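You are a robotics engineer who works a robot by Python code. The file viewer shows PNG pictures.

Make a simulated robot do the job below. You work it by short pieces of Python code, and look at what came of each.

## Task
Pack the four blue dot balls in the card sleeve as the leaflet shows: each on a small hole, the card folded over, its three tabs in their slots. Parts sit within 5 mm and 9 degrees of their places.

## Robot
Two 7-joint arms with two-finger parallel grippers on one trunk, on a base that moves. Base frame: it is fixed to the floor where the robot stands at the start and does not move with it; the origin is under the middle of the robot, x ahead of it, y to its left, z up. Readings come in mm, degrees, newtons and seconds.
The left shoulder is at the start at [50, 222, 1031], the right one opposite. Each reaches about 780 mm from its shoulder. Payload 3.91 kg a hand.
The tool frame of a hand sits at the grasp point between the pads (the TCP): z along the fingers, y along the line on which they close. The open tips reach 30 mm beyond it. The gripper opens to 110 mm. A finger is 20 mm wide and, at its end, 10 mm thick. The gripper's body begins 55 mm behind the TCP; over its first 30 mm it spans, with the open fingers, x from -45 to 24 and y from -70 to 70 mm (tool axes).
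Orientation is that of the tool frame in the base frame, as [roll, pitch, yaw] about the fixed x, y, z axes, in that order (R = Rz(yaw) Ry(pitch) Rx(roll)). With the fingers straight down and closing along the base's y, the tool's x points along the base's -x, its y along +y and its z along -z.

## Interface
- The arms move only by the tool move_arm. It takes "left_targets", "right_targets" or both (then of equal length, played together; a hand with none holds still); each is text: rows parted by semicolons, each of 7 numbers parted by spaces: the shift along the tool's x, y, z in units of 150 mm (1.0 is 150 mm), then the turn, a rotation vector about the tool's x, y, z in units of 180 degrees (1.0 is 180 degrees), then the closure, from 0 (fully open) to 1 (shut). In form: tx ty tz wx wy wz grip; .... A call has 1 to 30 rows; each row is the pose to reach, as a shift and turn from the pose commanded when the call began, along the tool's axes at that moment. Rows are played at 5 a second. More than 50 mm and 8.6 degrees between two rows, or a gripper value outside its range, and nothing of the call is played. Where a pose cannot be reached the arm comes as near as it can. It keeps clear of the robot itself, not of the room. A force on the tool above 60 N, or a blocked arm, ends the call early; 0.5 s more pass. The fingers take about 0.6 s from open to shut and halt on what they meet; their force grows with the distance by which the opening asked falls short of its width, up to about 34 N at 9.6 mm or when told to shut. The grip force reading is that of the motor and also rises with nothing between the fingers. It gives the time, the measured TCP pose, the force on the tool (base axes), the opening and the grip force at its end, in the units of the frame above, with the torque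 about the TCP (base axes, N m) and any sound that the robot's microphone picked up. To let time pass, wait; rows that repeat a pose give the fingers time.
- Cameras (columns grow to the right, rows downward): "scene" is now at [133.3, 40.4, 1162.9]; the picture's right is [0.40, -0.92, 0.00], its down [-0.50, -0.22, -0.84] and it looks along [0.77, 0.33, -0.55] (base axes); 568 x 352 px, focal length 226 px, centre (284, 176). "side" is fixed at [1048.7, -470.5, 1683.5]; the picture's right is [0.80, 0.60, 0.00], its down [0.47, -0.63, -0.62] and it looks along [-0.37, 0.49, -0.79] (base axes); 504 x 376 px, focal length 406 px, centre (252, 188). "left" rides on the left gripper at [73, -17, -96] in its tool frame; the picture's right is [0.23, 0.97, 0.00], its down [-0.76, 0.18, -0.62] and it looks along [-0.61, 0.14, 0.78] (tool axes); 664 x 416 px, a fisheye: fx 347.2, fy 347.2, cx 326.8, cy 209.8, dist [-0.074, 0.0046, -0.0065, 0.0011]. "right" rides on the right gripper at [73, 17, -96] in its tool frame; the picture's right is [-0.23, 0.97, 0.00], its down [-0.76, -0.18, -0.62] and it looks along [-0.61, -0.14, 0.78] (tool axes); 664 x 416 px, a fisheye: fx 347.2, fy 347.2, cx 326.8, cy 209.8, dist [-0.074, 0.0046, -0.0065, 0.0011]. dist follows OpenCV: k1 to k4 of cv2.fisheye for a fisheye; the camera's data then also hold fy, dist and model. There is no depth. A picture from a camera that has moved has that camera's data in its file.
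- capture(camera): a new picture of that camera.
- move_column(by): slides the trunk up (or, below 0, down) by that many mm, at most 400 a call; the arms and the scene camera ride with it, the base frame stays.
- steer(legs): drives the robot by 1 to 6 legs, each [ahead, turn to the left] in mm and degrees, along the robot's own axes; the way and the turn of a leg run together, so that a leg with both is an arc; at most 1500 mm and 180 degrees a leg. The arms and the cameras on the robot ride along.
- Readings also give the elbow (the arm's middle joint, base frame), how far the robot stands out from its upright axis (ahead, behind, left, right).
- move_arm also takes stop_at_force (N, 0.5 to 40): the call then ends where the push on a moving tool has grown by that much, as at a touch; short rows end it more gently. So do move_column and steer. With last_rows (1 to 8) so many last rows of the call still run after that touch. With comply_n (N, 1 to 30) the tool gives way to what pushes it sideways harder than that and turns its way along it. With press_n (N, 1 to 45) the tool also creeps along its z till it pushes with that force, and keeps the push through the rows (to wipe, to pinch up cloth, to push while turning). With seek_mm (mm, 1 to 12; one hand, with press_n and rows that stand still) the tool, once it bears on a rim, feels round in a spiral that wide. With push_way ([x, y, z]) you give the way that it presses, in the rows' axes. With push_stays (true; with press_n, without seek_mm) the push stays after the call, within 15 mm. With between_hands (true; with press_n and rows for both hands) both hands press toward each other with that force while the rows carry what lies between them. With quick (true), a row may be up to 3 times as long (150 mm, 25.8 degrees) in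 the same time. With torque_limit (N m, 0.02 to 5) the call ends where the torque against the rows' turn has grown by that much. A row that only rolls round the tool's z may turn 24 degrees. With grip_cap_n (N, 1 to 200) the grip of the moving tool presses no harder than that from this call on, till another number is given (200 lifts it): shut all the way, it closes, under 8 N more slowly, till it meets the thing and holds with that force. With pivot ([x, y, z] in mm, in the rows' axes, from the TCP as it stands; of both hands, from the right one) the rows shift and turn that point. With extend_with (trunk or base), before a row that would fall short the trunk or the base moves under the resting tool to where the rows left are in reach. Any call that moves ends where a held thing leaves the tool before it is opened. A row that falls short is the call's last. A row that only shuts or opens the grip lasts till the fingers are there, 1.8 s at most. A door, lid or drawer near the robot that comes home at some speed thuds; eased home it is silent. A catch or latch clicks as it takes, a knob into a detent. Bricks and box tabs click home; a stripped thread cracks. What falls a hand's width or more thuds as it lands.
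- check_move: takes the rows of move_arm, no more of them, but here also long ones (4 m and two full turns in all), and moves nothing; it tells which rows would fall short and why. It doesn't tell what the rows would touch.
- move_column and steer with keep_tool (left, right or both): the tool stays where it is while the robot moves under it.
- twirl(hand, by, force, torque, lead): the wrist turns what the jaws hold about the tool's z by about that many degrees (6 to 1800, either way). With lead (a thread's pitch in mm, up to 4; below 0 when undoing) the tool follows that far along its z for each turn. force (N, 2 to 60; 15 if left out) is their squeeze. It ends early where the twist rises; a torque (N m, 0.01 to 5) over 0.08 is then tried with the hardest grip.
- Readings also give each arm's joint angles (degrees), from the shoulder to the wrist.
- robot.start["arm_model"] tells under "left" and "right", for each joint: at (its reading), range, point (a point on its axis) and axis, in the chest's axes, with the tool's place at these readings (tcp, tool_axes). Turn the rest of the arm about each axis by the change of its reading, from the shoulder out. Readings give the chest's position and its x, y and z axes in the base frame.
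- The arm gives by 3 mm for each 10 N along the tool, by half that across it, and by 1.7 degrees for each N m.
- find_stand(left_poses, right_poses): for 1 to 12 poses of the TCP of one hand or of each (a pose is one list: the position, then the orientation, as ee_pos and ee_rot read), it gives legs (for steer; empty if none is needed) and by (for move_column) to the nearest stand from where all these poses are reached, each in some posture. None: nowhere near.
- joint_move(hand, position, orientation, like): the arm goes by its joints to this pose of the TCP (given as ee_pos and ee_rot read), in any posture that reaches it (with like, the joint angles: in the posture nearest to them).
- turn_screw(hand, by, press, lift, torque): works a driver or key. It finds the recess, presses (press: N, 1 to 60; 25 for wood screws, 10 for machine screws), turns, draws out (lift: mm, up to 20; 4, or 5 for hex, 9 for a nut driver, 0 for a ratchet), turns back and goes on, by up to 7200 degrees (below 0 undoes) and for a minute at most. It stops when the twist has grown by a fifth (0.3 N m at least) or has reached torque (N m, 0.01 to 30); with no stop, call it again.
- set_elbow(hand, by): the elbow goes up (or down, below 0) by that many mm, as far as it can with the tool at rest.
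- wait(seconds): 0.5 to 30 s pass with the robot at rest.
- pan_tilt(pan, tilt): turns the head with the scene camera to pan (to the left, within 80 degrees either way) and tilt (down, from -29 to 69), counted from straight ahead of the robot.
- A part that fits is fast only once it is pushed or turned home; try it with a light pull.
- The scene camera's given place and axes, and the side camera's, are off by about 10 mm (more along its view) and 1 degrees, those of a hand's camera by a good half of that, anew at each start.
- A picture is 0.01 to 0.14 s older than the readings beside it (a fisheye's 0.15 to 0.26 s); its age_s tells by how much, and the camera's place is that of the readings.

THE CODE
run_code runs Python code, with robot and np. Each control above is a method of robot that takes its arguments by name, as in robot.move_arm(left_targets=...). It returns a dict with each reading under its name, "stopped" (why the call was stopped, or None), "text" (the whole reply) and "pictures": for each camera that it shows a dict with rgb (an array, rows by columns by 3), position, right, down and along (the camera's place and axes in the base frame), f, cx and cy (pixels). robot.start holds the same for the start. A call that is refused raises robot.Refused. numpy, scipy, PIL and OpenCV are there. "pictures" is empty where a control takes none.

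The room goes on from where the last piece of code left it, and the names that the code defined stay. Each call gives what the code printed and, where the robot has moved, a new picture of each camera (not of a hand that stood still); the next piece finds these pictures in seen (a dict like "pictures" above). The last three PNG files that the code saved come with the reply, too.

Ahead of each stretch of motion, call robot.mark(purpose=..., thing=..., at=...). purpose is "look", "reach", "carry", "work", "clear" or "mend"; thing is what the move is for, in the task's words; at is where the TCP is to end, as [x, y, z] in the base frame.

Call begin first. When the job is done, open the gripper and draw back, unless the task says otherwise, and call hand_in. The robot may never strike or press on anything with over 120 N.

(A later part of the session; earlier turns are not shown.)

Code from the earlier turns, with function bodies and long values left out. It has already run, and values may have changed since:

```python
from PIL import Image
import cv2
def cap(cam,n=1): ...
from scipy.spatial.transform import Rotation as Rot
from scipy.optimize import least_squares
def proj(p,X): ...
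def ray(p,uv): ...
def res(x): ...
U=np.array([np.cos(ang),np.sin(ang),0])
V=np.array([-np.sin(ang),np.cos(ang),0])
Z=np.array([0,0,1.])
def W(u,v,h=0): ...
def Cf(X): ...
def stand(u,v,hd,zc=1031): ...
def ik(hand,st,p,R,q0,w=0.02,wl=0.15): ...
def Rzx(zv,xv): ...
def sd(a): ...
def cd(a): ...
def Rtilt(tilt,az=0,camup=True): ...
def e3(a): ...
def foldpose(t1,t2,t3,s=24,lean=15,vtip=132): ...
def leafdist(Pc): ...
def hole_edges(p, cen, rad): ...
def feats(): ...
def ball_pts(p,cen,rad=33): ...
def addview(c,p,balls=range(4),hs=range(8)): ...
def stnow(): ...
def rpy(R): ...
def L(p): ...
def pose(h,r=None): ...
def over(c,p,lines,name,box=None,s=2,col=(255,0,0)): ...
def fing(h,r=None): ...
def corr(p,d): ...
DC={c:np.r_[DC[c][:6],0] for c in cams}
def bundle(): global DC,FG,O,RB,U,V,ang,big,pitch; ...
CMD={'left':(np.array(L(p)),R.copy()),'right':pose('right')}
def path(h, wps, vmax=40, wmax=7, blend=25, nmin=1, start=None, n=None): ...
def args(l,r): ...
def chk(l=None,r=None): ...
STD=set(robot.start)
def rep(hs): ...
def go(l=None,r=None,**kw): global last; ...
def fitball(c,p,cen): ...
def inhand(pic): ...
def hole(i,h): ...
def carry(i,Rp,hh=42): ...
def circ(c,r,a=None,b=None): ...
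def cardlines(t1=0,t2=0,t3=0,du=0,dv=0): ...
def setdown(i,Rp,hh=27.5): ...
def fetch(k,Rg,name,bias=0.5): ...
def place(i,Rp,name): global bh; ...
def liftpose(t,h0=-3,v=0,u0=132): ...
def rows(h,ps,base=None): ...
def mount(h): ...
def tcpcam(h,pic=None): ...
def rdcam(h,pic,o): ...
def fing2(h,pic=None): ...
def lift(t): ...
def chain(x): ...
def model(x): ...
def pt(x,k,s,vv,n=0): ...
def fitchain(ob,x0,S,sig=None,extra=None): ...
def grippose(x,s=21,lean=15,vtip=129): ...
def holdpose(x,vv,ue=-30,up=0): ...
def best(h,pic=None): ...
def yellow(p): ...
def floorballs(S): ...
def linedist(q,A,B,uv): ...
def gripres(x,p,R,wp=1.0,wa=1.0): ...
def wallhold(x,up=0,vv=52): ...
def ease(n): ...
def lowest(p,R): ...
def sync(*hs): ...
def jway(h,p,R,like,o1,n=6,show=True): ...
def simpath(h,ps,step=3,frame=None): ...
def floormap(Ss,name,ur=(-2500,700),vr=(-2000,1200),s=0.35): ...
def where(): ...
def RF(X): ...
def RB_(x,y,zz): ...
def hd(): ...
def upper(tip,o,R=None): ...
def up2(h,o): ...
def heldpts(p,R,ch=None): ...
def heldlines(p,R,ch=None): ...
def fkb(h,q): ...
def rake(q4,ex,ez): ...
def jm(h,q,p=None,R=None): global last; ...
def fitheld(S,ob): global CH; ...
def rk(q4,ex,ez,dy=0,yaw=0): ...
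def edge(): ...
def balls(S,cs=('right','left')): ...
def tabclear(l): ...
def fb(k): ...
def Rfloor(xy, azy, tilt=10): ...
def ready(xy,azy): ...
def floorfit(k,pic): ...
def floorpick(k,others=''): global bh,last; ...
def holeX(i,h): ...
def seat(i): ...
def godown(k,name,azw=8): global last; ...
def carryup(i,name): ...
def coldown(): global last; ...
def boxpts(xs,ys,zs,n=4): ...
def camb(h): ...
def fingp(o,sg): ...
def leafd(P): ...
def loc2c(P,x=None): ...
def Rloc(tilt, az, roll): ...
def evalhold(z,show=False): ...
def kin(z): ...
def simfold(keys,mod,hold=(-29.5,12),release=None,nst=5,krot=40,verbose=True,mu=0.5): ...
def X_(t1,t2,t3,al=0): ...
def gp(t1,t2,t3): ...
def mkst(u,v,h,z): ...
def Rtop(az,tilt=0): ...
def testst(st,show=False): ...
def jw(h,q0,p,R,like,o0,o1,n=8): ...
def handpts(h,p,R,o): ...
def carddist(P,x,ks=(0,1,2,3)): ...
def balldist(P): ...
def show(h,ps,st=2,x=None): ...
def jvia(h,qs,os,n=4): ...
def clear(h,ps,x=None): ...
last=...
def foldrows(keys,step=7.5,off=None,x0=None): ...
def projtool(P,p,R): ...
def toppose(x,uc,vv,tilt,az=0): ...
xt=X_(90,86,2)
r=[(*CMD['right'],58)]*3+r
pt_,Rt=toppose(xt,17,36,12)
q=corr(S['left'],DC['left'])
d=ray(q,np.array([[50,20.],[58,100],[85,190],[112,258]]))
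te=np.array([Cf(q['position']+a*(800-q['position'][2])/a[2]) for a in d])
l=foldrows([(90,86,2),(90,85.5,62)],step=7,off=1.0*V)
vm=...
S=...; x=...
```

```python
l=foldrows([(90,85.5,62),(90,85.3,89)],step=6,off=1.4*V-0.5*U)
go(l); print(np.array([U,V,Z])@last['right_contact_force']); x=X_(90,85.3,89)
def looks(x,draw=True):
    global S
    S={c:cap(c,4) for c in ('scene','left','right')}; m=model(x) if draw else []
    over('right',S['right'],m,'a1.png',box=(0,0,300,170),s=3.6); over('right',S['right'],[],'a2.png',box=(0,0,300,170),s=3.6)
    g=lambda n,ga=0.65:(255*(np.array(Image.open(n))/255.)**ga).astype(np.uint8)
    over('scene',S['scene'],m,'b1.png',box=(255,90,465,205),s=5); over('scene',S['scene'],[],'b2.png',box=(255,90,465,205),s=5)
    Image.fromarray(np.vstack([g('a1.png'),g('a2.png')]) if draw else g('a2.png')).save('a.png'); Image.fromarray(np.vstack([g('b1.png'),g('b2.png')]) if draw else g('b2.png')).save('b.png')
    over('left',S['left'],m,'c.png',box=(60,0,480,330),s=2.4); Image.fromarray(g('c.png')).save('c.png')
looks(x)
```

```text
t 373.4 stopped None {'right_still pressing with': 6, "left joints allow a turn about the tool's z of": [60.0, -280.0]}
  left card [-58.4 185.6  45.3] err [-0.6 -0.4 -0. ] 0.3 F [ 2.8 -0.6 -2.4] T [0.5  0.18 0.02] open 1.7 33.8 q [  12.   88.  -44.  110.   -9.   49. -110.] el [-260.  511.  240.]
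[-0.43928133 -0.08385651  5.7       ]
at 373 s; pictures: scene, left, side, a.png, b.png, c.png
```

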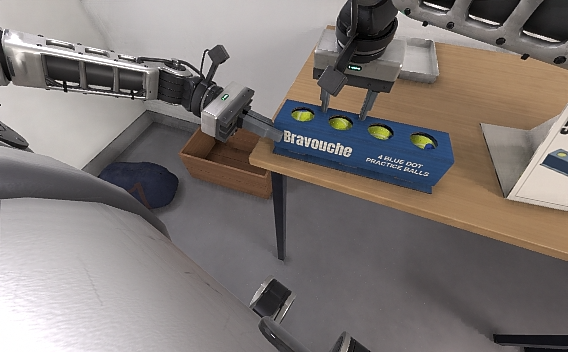

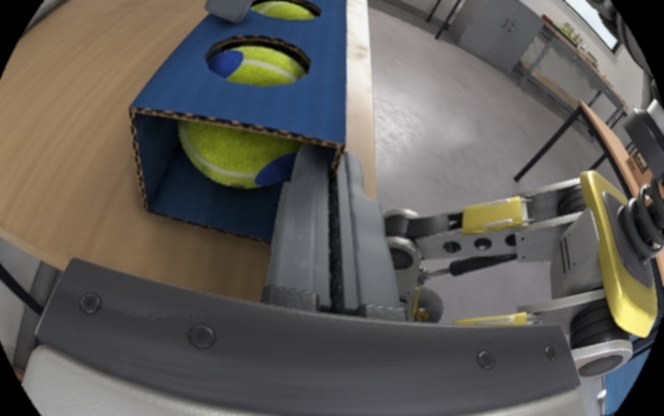

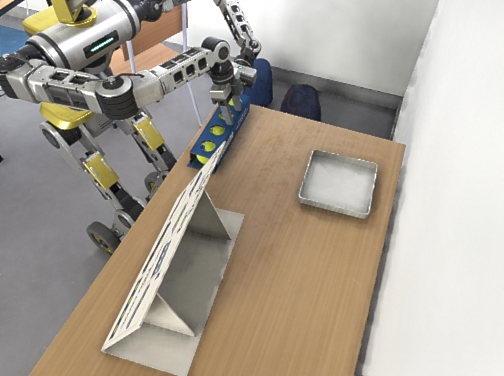

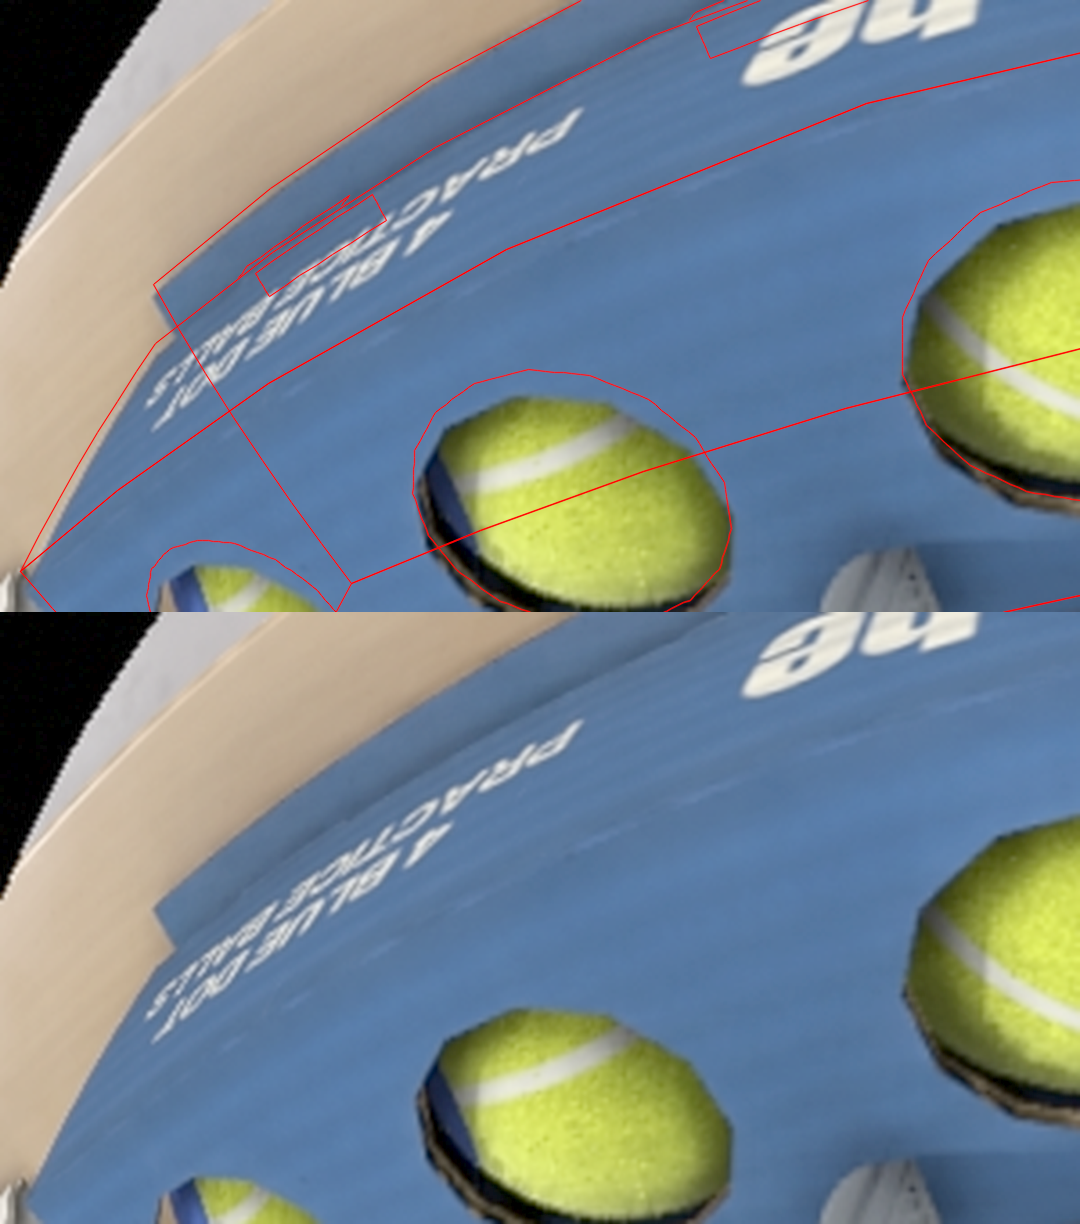

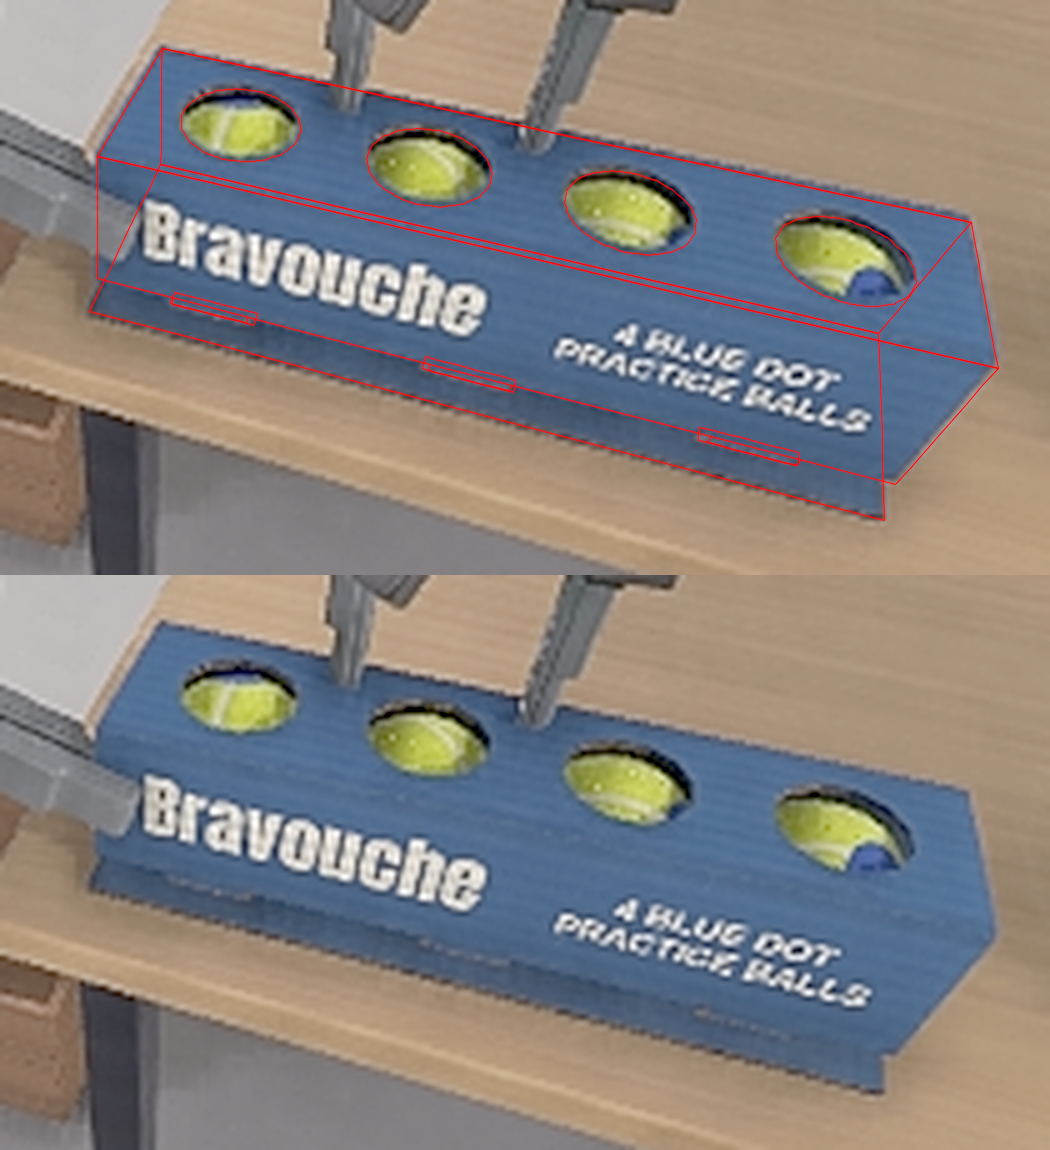

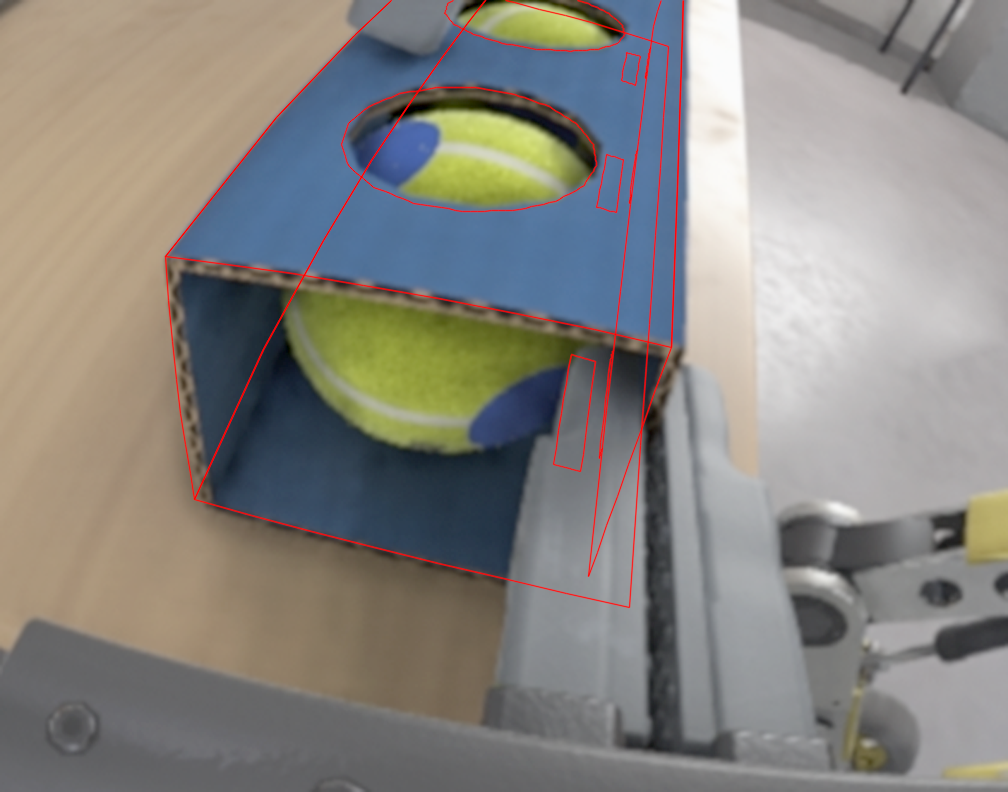

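```python
def fit2(ob,x0,S):
    C={c:corr(S[c],DC[c]) for c in S}; names=list(S); x0=np.array(x0,float)
    def f(z):
        x=z[:7]; r=[]
        for c,a,uv in ob:
            j=7+6*names.index(c); P=pt(x,*a); o=C[c]['position']
            P=Rot.from_rotvec(np.radians(z[j+3:j+6])).apply(P-o)+o+z[j:j+3]
            r+=list((proj(C[c],P)[0]-uv)/(0.5 if c=='scene' else 0.8))
        return np.r_[r,(x-x0)/[3,3,1,0.5,10,10,10],z[7:]/np.tile([1.3,1.3,1.3,.3,.3,.3],len(names))]
    s=least_squares(f,np.r_[x0,np.zeros(6*len(names))]); x=s.x[:7]
    print('fit',x.round(1),'res',s.fun[:2*len(ob)].round(1))
    Ps,E,v=chain(x); d=pt(x,3,61.3,0)-pt(x,0,16,0); print('tip - slot: u',round(d@E[0],1),'h',round(d[2],1),'panel angle',round(x[3:].sum(),1)); return x
n=np.cross(chain(x)[1][3],V); print('normal of front wall',(np.array([U,V,Z])@n).round(2))
ob=[('right',(0,0,-146,1.25),(42.5,82.2)),('right',(3,58,-146,-1.25),(43.6,97.8)),('right',(3,-1,-146,-1.25),(8.6,163.9)),
('scene',(0,0,146,0),(273,152.6)),('scene',(0,0,-146,0),(431.8,193.8)),('scene',(3,58,-146,-1),(433.6,186.2)),('scene',(3,-1,-146,-1.25),(454,163)),('scene',(2,-1,-146,-1.25),(448.8,133)),('scene',(2,-1,146,-1.25),(287,99.2)),('scene',(3,-1,146,-1.25),(274,121)),
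('left',(1,0,146,0),(145.4,208.3)),('left',(2,0,146,0),(132.5,110.8)),('left',(3,0,146,0),(340.8,147.9))]
xm=fit2(ob,x,S)
Image.fromarray((255*(S['right']['rgb'][20:130,20:150].astype(float)/160).clip(0,1)).astype(np.uint8)).resize((1170,990),Image.BICUBIC).save('a.png')
```

```text
normal of front wall [ 1.   0.  -0.1]
fit [-15.7  27.3   1.7  -0.2  89.2  86.3  88.5] res [ 0.5  1.   0.8 -0.  -1.6 -0.9 -0.8  0.  -0.5 -0.4  0.2  0.8  0.8 -0.2 -0.5 -0.4  0.4 -0.4  0.3  0.6  0.3  1.6 -0.2 -0.9 -0.2 -0.4]
tip - slot: u -5.4 h 4.3 panel angle 263.8
at 373 s; pictures: a.png
```

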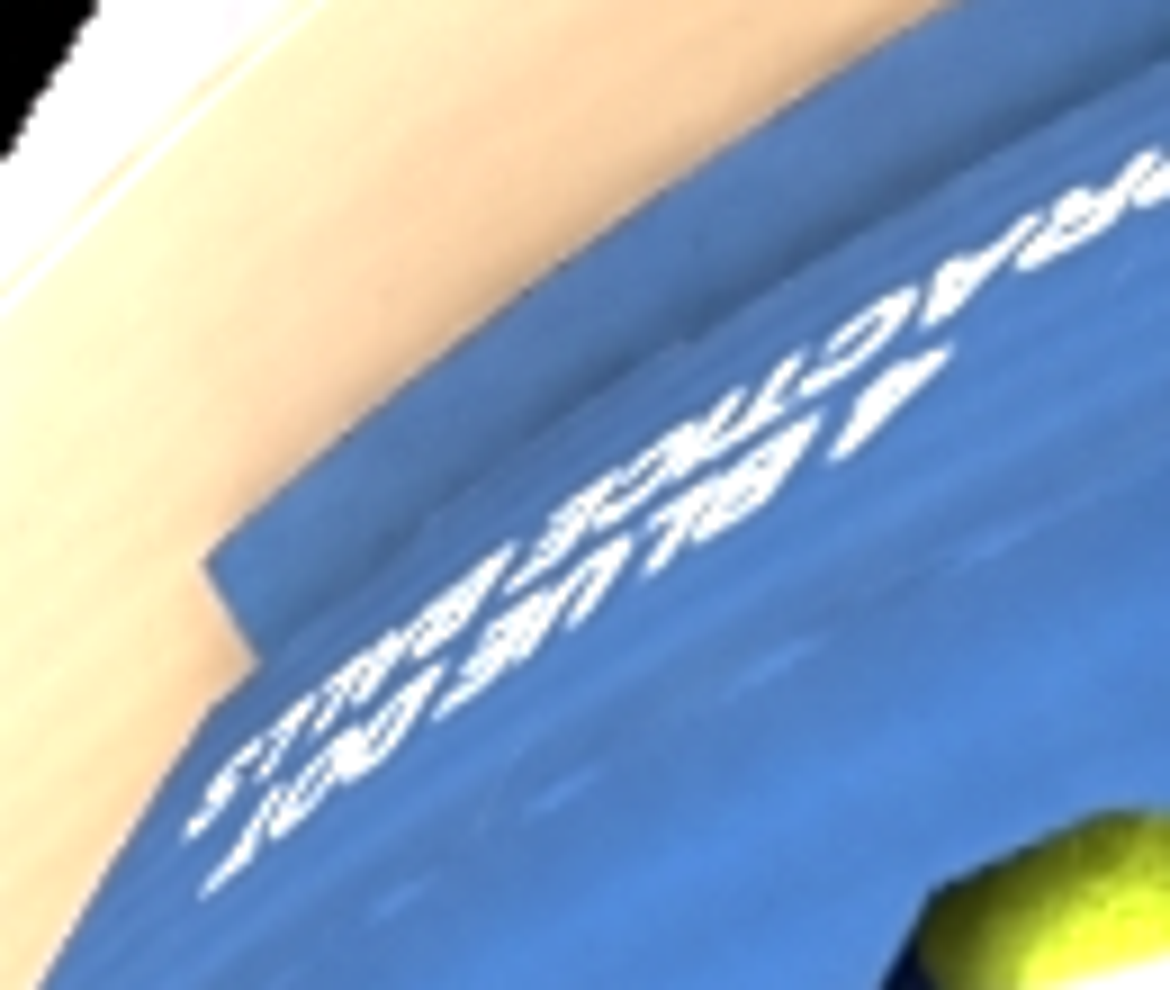

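```python
l=foldrows([(90,85.3,89),(90,86.0,93.9)],step=4,off=1.4*V-0.5*U)
go(l); print(np.array([U,V,Z])@last['right_contact_force']); x=np.r_[xm[:3],0,89.4,86.8,93.4]
looks(x)
Image.fromarray((255*(S['right']['rgb'][20:130,20:150].astype(float)/160).clip(0,1)).astype(np.uint8)).resize((1170,990),Image.BICUBIC).save('a.png')
```

```text
t 374.2 stopped None {'right_still pressing with': 6, "left joints allow a turn about the tool's z of": [50.0, -290.0]}
  left card [-56.5 184.9  44.3] err [-0.4 -1.1 -0. ] 0.3 F [ 0.9 -2.1 -1.4] T [0.48 0.17 0.08] open 1.7 33.7 q [  11.   88.  -44.  111.   -8.   47. -117.] el [-258.  514.  240.]
[-2.08539329 -0.76232198  5.1       ]
at 374 s; pictures: scene, left, side, b.png, c.png, a.png
```

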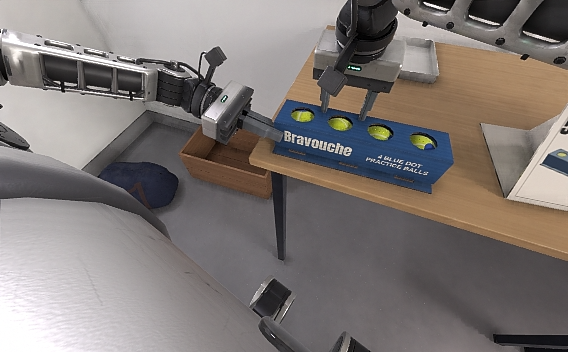

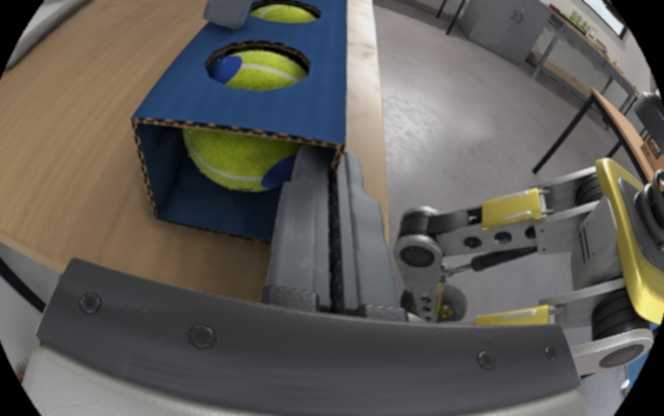

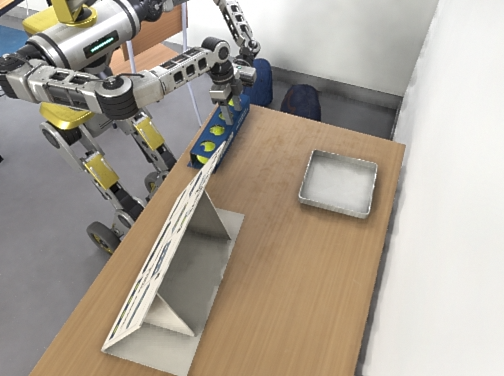

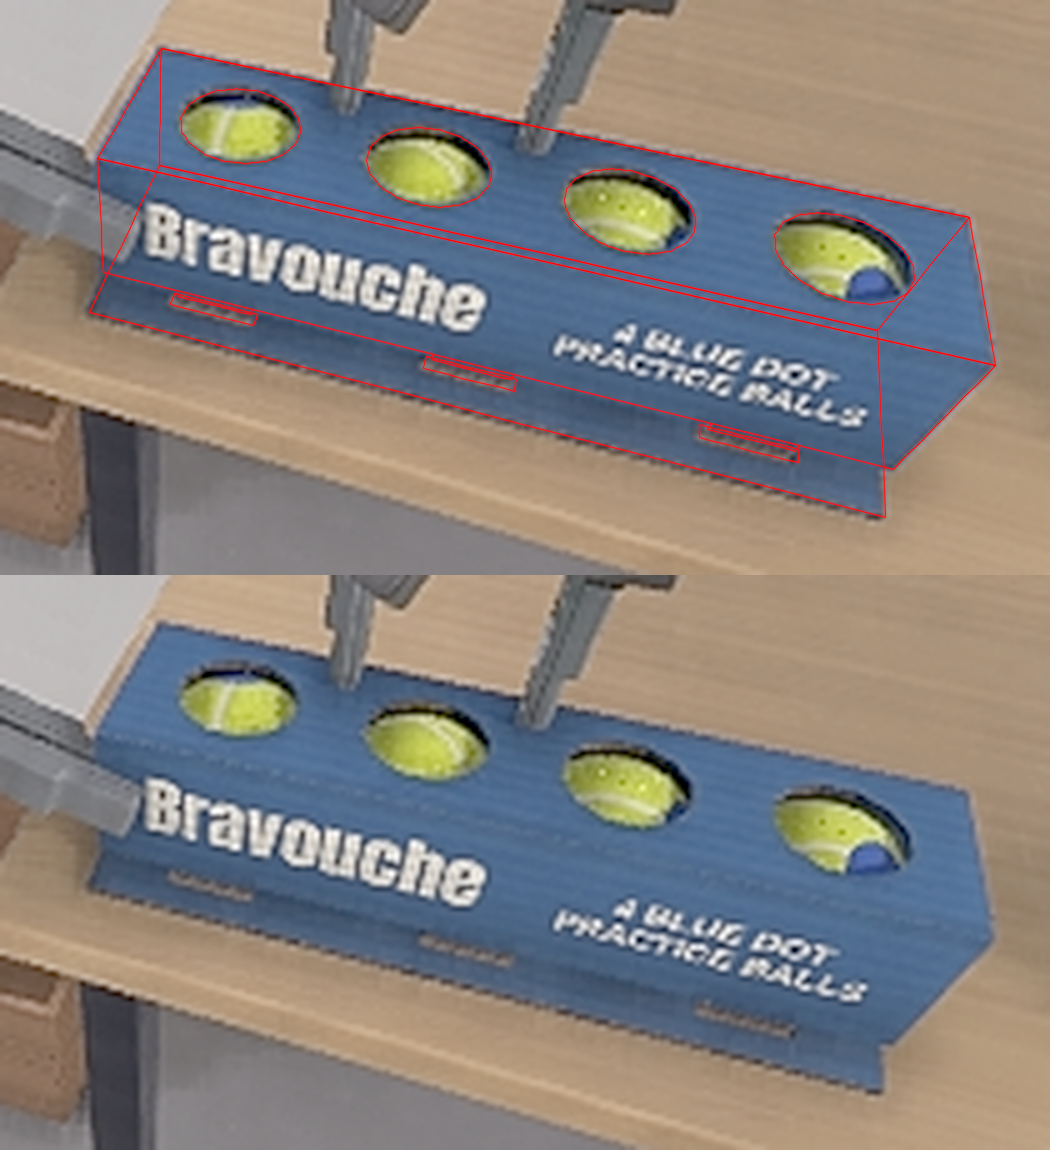

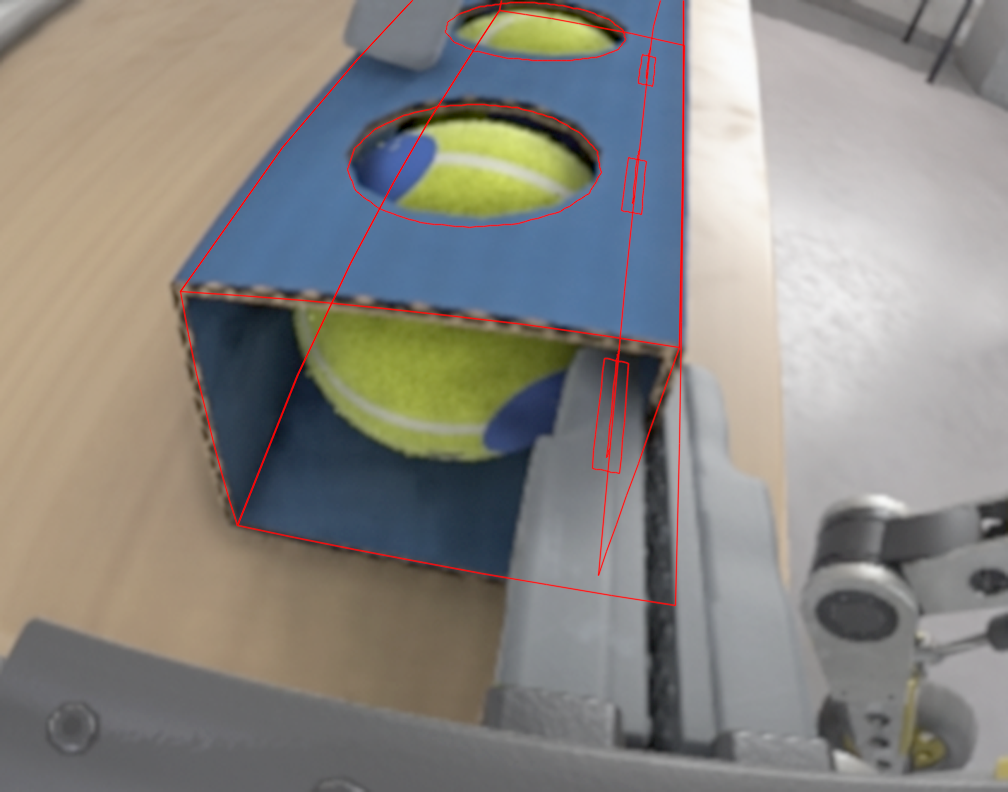

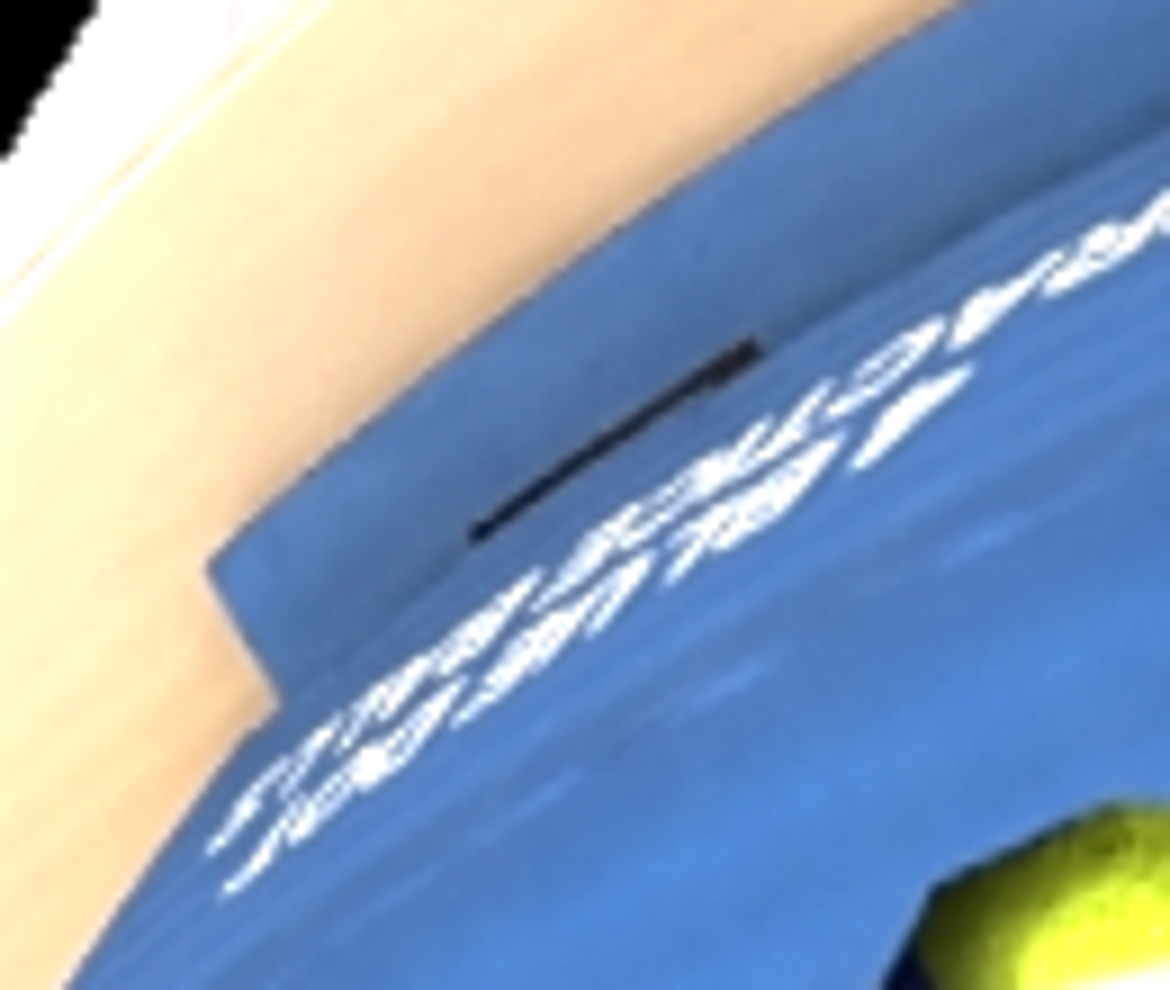

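```python
p,R=CMD['left']
robot.mark(purpose="work",thing="three tabs, into their slots",at=L(p-5*Z))
go([(p-2*Z+0.4*U,R,0),(p-4*Z+0.4*U,R,0)])
go([(*CMD['left'],0)]*3,press_n=9,push_way=[float(a) for a in R.T@(-Z)]); print(np.array([U,V,Z])@last['right_contact_force'])
x=np.r_[xm[:3],0,90,90,90]
looks(x)
Image.fromarray((255*(S['right']['rgb'][20:130,20:150].astype(float)/160).clip(0,1)).astype(np.uint8)).resize((1170,990),Image.BICUBIC).save('a.png')
```

```text
t 374.8 stopped None {'right_still pressing with': 6, "left joints allow a turn about the tool's z of": [50.0, -290.0]}
  left card [-56.2 186.2  40.9] err [-0.9  0.1  0.6] 0.2 F [-0.7 -1.3  3. ] T [ 0.46  0.15 -0.03] open 1.7 34.1 q [  11.   88.  -44.  110.   -8.   47. -117.] el [-262.  510.  238.]
t 375.6 stopped None {'left_mean force': [-0.74, -0.91, 5.49], 'right_mean force': [-2.04, -1.01, 5.09], 'right_still pressing with': 6, "left joints allow a turn about the tool's z of": [50.0, -290.0]}
  left card [-56.2 186.2  40.9] err [-0.9  0.1  0.6] 0.2 F [-0.7 -0.2  5.9] T [ 0.37  0.13 -0.01] open 1.7 34.0 q [  11.   87.  -44.  110.   -8.   47. -117.] el [-260.  512.  237.]
[-2.29026253 -1.12013282  6.1       ]
at 376 s; pictures: scene, side, b.png, c.png, a.png
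```

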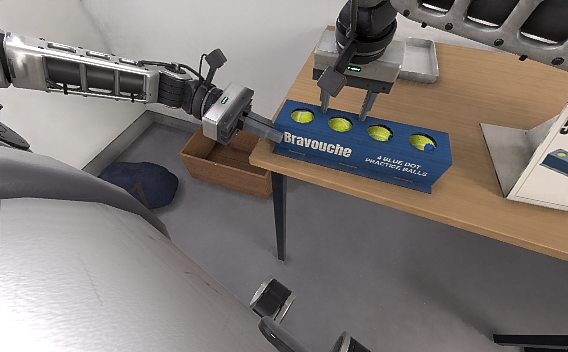

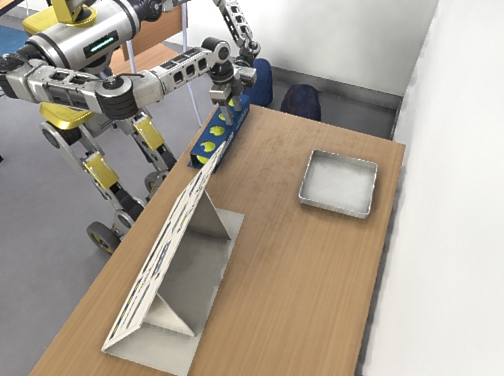

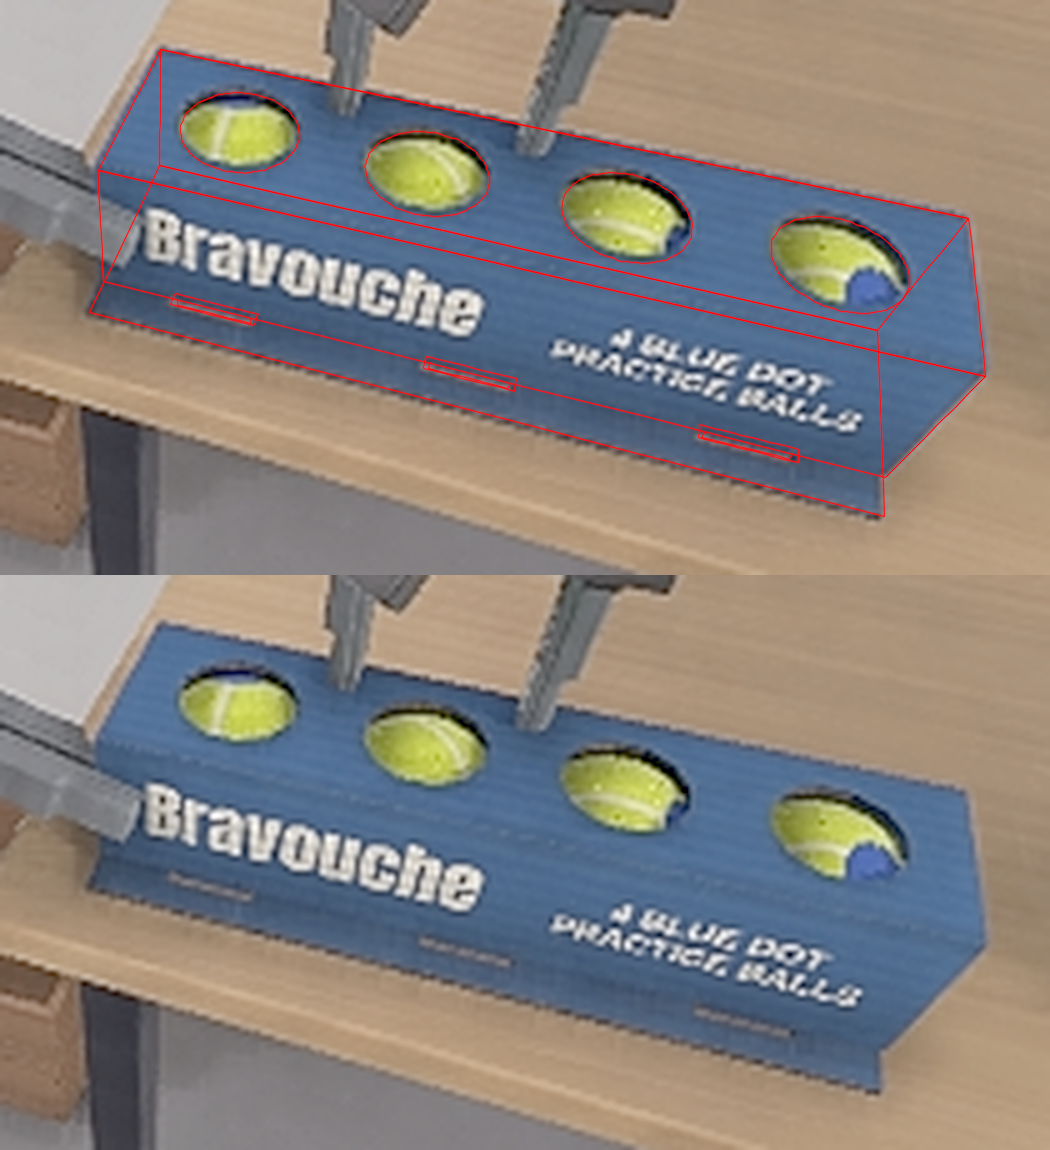

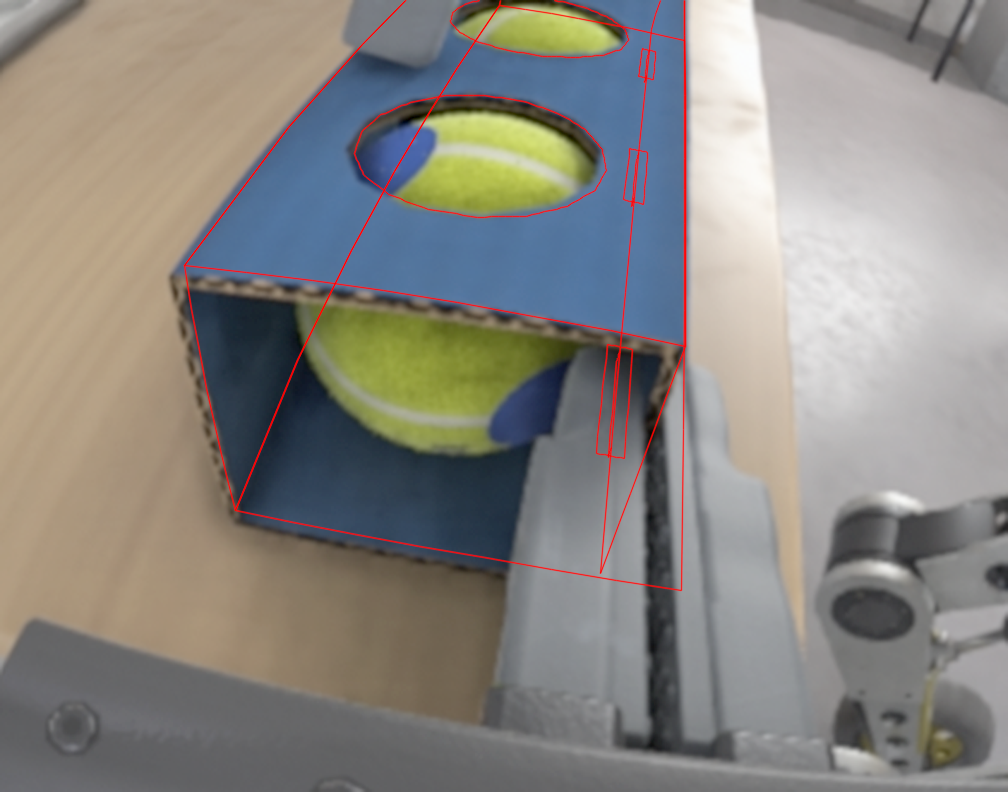

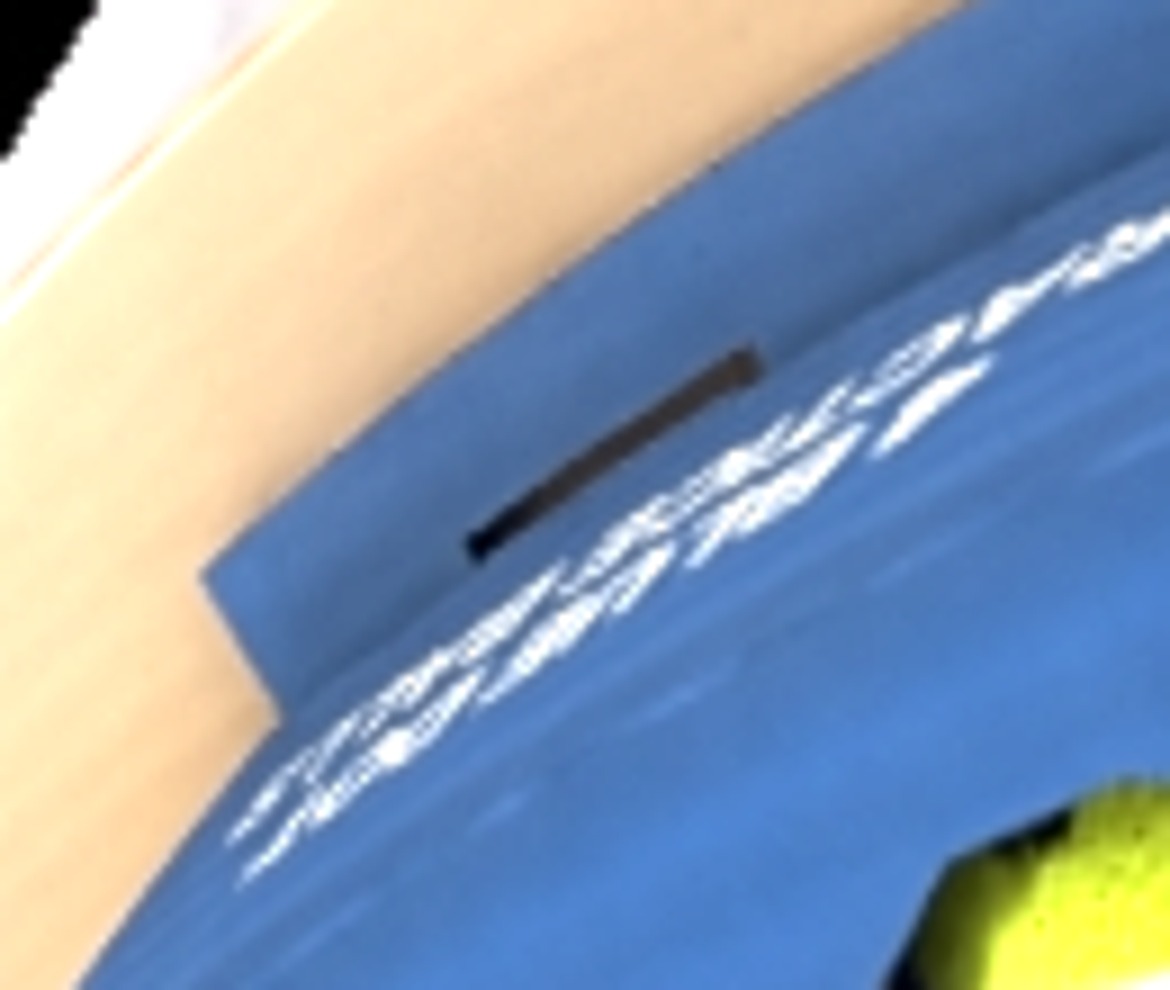

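```python
print(STD); print(last['text'][-500:])
S={c:cap(c,8) for c in ('scene','left','right','side')}
qc=corr(S['right'],DC['right'])
# rectified onto the base's upper face
sc=14; us=np.arange(-4,30,1/sc); vs=np.arange(-156,-76,1/sc)
Ps,E,v=chain(x); G=Ps[0]+us[:,None,None]*E[0]+vs[None,:,None]*v+1.25*Z
uv=proj(qc,G.reshape(-1,3)).reshape(len(us),len(vs),2).astype(np.float32)-0.5
im=cv2.remap(S['right']['rgb'],uv[...,0],uv[...,1],cv2.INTER_CUBIC); im2=(255*(im/150.).clip(0,1)).astype(np.uint8)
Image.fromarray(im2).save('a.png')
for a,b in [(-108,-92),(-135,-125),(-82,-77)]:
    m=(vs>a)&(vs<b); pr=im[:,m].mean(1); print(a,b,[(round(u,1),int(p[0]),int(p[2])) for u,p in zip(us[::7],pr[::7]) if u<3 or 10<u<21])
Image.fromarray((255*(S['right']['rgb'][75:125,25:85].astype(float)/200).clip(0,1)).astype(np.uint8)).resize((1080,900),Image.BICUBIC).save('b.png')
Image.fromarray((255*(S['side']['rgb'][125:185,175:245].astype(float)/200).clip(0,1)**0.8).astype(np.uint8)).resize((1050,900),Image.BICUBIC).save('c.png')
print(Cf(tcpcam('left',S['left'])[0]).round(1),Cf(gp(90,90,90)[0]).round(1))
```

```text
{'right_ee_pos', 'right_wrist_torque', 'trunk travel left (down, up)', 'right_ee_rot', 'right_elbow', 'right_contact_force', 'right_joint angles', 'right_grip_force', 'left_grip_force', 't', 'pictures', 'robot x, y, heading', 'stopped', 'arm_model', 'text', 'right_opening', 'left_opening', 'left_ee_pos', 'chest position', 'stands out', 'head pan, tilt', 'left_elbow', 'chest axes', 'left_joint angles', 'left_wrist_torque', 'left_contact_force', 'left_ee_rot'}
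07, -0.01]
right_opening: 57.4
right_grip_force: 0.1
right_joint angles: [92.4, -12.0, -89.7, 68.9, -98.6, 85.7, -114.5]
right_elbow: [344.4, -51.2, 1074.4]
left joints allow a turn about the tool's z of: [50.0, -290.0]
trunk travel left (down, up): [-305.0, 177.0]
robot x, y, heading: [9.4, 80.2, 1.2]
stands out: [474.0, 293.0, 577.0, 293.0]
chest position: [5.4, 83.1, 1063.7]
chest axes: [[0.9998, 0.0205, 0.0009], [-0.0205, 0.9998, 0.0006], [-0.0009, -0.0006, 1.0]]
head pan, tilt: [35.0, 55.1]
-108 -92 [(np.float64(-4.0), 155, 102), (np.float64(-3.5), 154, 101), (np.float64(-3.0), 152, 100), (np.float64(-2.5), 150, 98), (np.float64(-2.0), 147, 96), (np.float64(-1.5), 143, 94), (np.float64(-1.0), 138, 92), (np.float64(-0.5), 135, 93), (np.float64(0.0), 130, 99), (np.float64(0.5), 112, 99), (np.float64(1.0), 84, 92), (np.float64(1.5), 67, 97), (np.float64(2.0), 61, 107), (np.float64(2.5), 58, 113), (np.float64(10.0), 51, 105), (np.float64(10.5), 50, 104), (np.float64(11.0), 50, 103), (np.float64(11.5), 49, 102), (np.float64(12.0), 49, 102), (np.float64(12.5), 50, 102), (np.float64(13.0), 52, 101), (np.float64(13.5), 56, 98), (np.float64(14.0), 53, 84), (np.float64(14.5), 40, 57), (np.float64(15.0), 32, 37), (np.float64(15.5), 32, 33), (np.float64(16.0), 33, 37), (np.float64(16.5), 39, 54), (np.float64(17.0), 50, 78), (np.float64(17.5), 52, 91), (np.float64(18.0), 50, 97), (np.float64(18.5), 49, 100), (np.float64(19.0), 48, 101), (np.float64(19.5), 49, 103), (np.float64(20.0), 51, 102), (np.float64(20.5), 57, 103)]
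-135 -125 [(np.float64(-4.0), 163, 112), (np.float64(-3.5), 161, 111), (np.float64(-3.0), 160, 110), (np.float64(-2.5), 158, 108), (np.float64(-2.0), 155, 106), (np.float64(-1.5), 152, 105), (np.float64(-1.0), 147, 102), (np.float64(-0.5), 142, 101), (np.float64(0.0), 137, 105), (np.float64(0.5), 128, 109), (np.float64(1.0), 106, 107), (np.float64(1.5), 82, 104), (np.float64(2.0), 68, 108), (np.float64(2.5), 62, 114), (np.float64(10.0), 50, 105), (np.float64(10.5), 49, 102), (np.float64(11.0), 48, 101), (np.float64(11.5), 47, 100), (np.float64(12.0), 47, 100), (np.float64(12.5), 48, 100), (np.float64(13.0), 48, 100), (np.float64(13.5), 48, 101), (np.float64(14.0), 48, 100), (np.float64(14.5), 48, 99), (np.float64(15.0), 46, 97), (np.float64(15.5), 45, 95), (np.float64(16.0), 44, 92), (np.float64(16.5), 42, 90), (np.float64(17.0), 41, 89), (np.float64(17.5), 43, 92), (np.float64(18.0), 48, 98), (np.float64(18.5), 51, 102), (np.float64(19.0), 50, 103), (np.float64(19.5), 49, 101), (np.float64(20.0), 49, 98), (np.float64(20.5), 54, 96)]
-82 -77 [(np.float64(-4.0), 158, 106), (np.float64(-3.5), 157, 105), (np.float64(-3.0), 155, 103), (np.float64(-2.5), 152, 101), (np.float64(-2.0), 149, 99), (np.float64(-1.5), 144, 96), (np.float64(-1.0), 138, 93), (np.float64(-0.5), 133, 94), (np.float64(0.0), 125, 100), (np.float64(0.5), 102, 96), (np.float64(1.0), 75, 93), (np.float64(1.5), 64, 103), (np.float64(2.0), 59, 112), (np.float64(2.5), 57, 116), (np.float64(10.0), 50, 106), (np.float64(10.5), 50, 106), (np.float64(11.0), 49, 105), (np.float64(11.5), 50, 105), (np.float64(12.0), 50, 104), (np.float64(12.5), 50, 103), (np.float64(13.0), 49, 102), (np.float64(13.5), 49, 101), (np.float64(14.0), 49, 99), (np.float64(14.5), 48, 97), (np.float64(15.0), 46, 94), (np.float64(15.5), 44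, 90), (np.float64(16.0), 42, 87), (np.float64(16.5), 40, 85), (np.float64(17.0), 43, 89), (np.float64(17.5), 49, 97), (np.float64(18.0), 51, 102), (np.float64(18.5), 50, 103), (np.float64(19.0), 49, 103), (np.float64(19.5), 51, 106), (np.float64(20.0), 51, 104), (np.float64(20.5), 54, 103)]
[-55.2 185.8  39.6] [-55.4 184.5  39.4]
at 376 s; pictures: a.png, b.png, c.png
```

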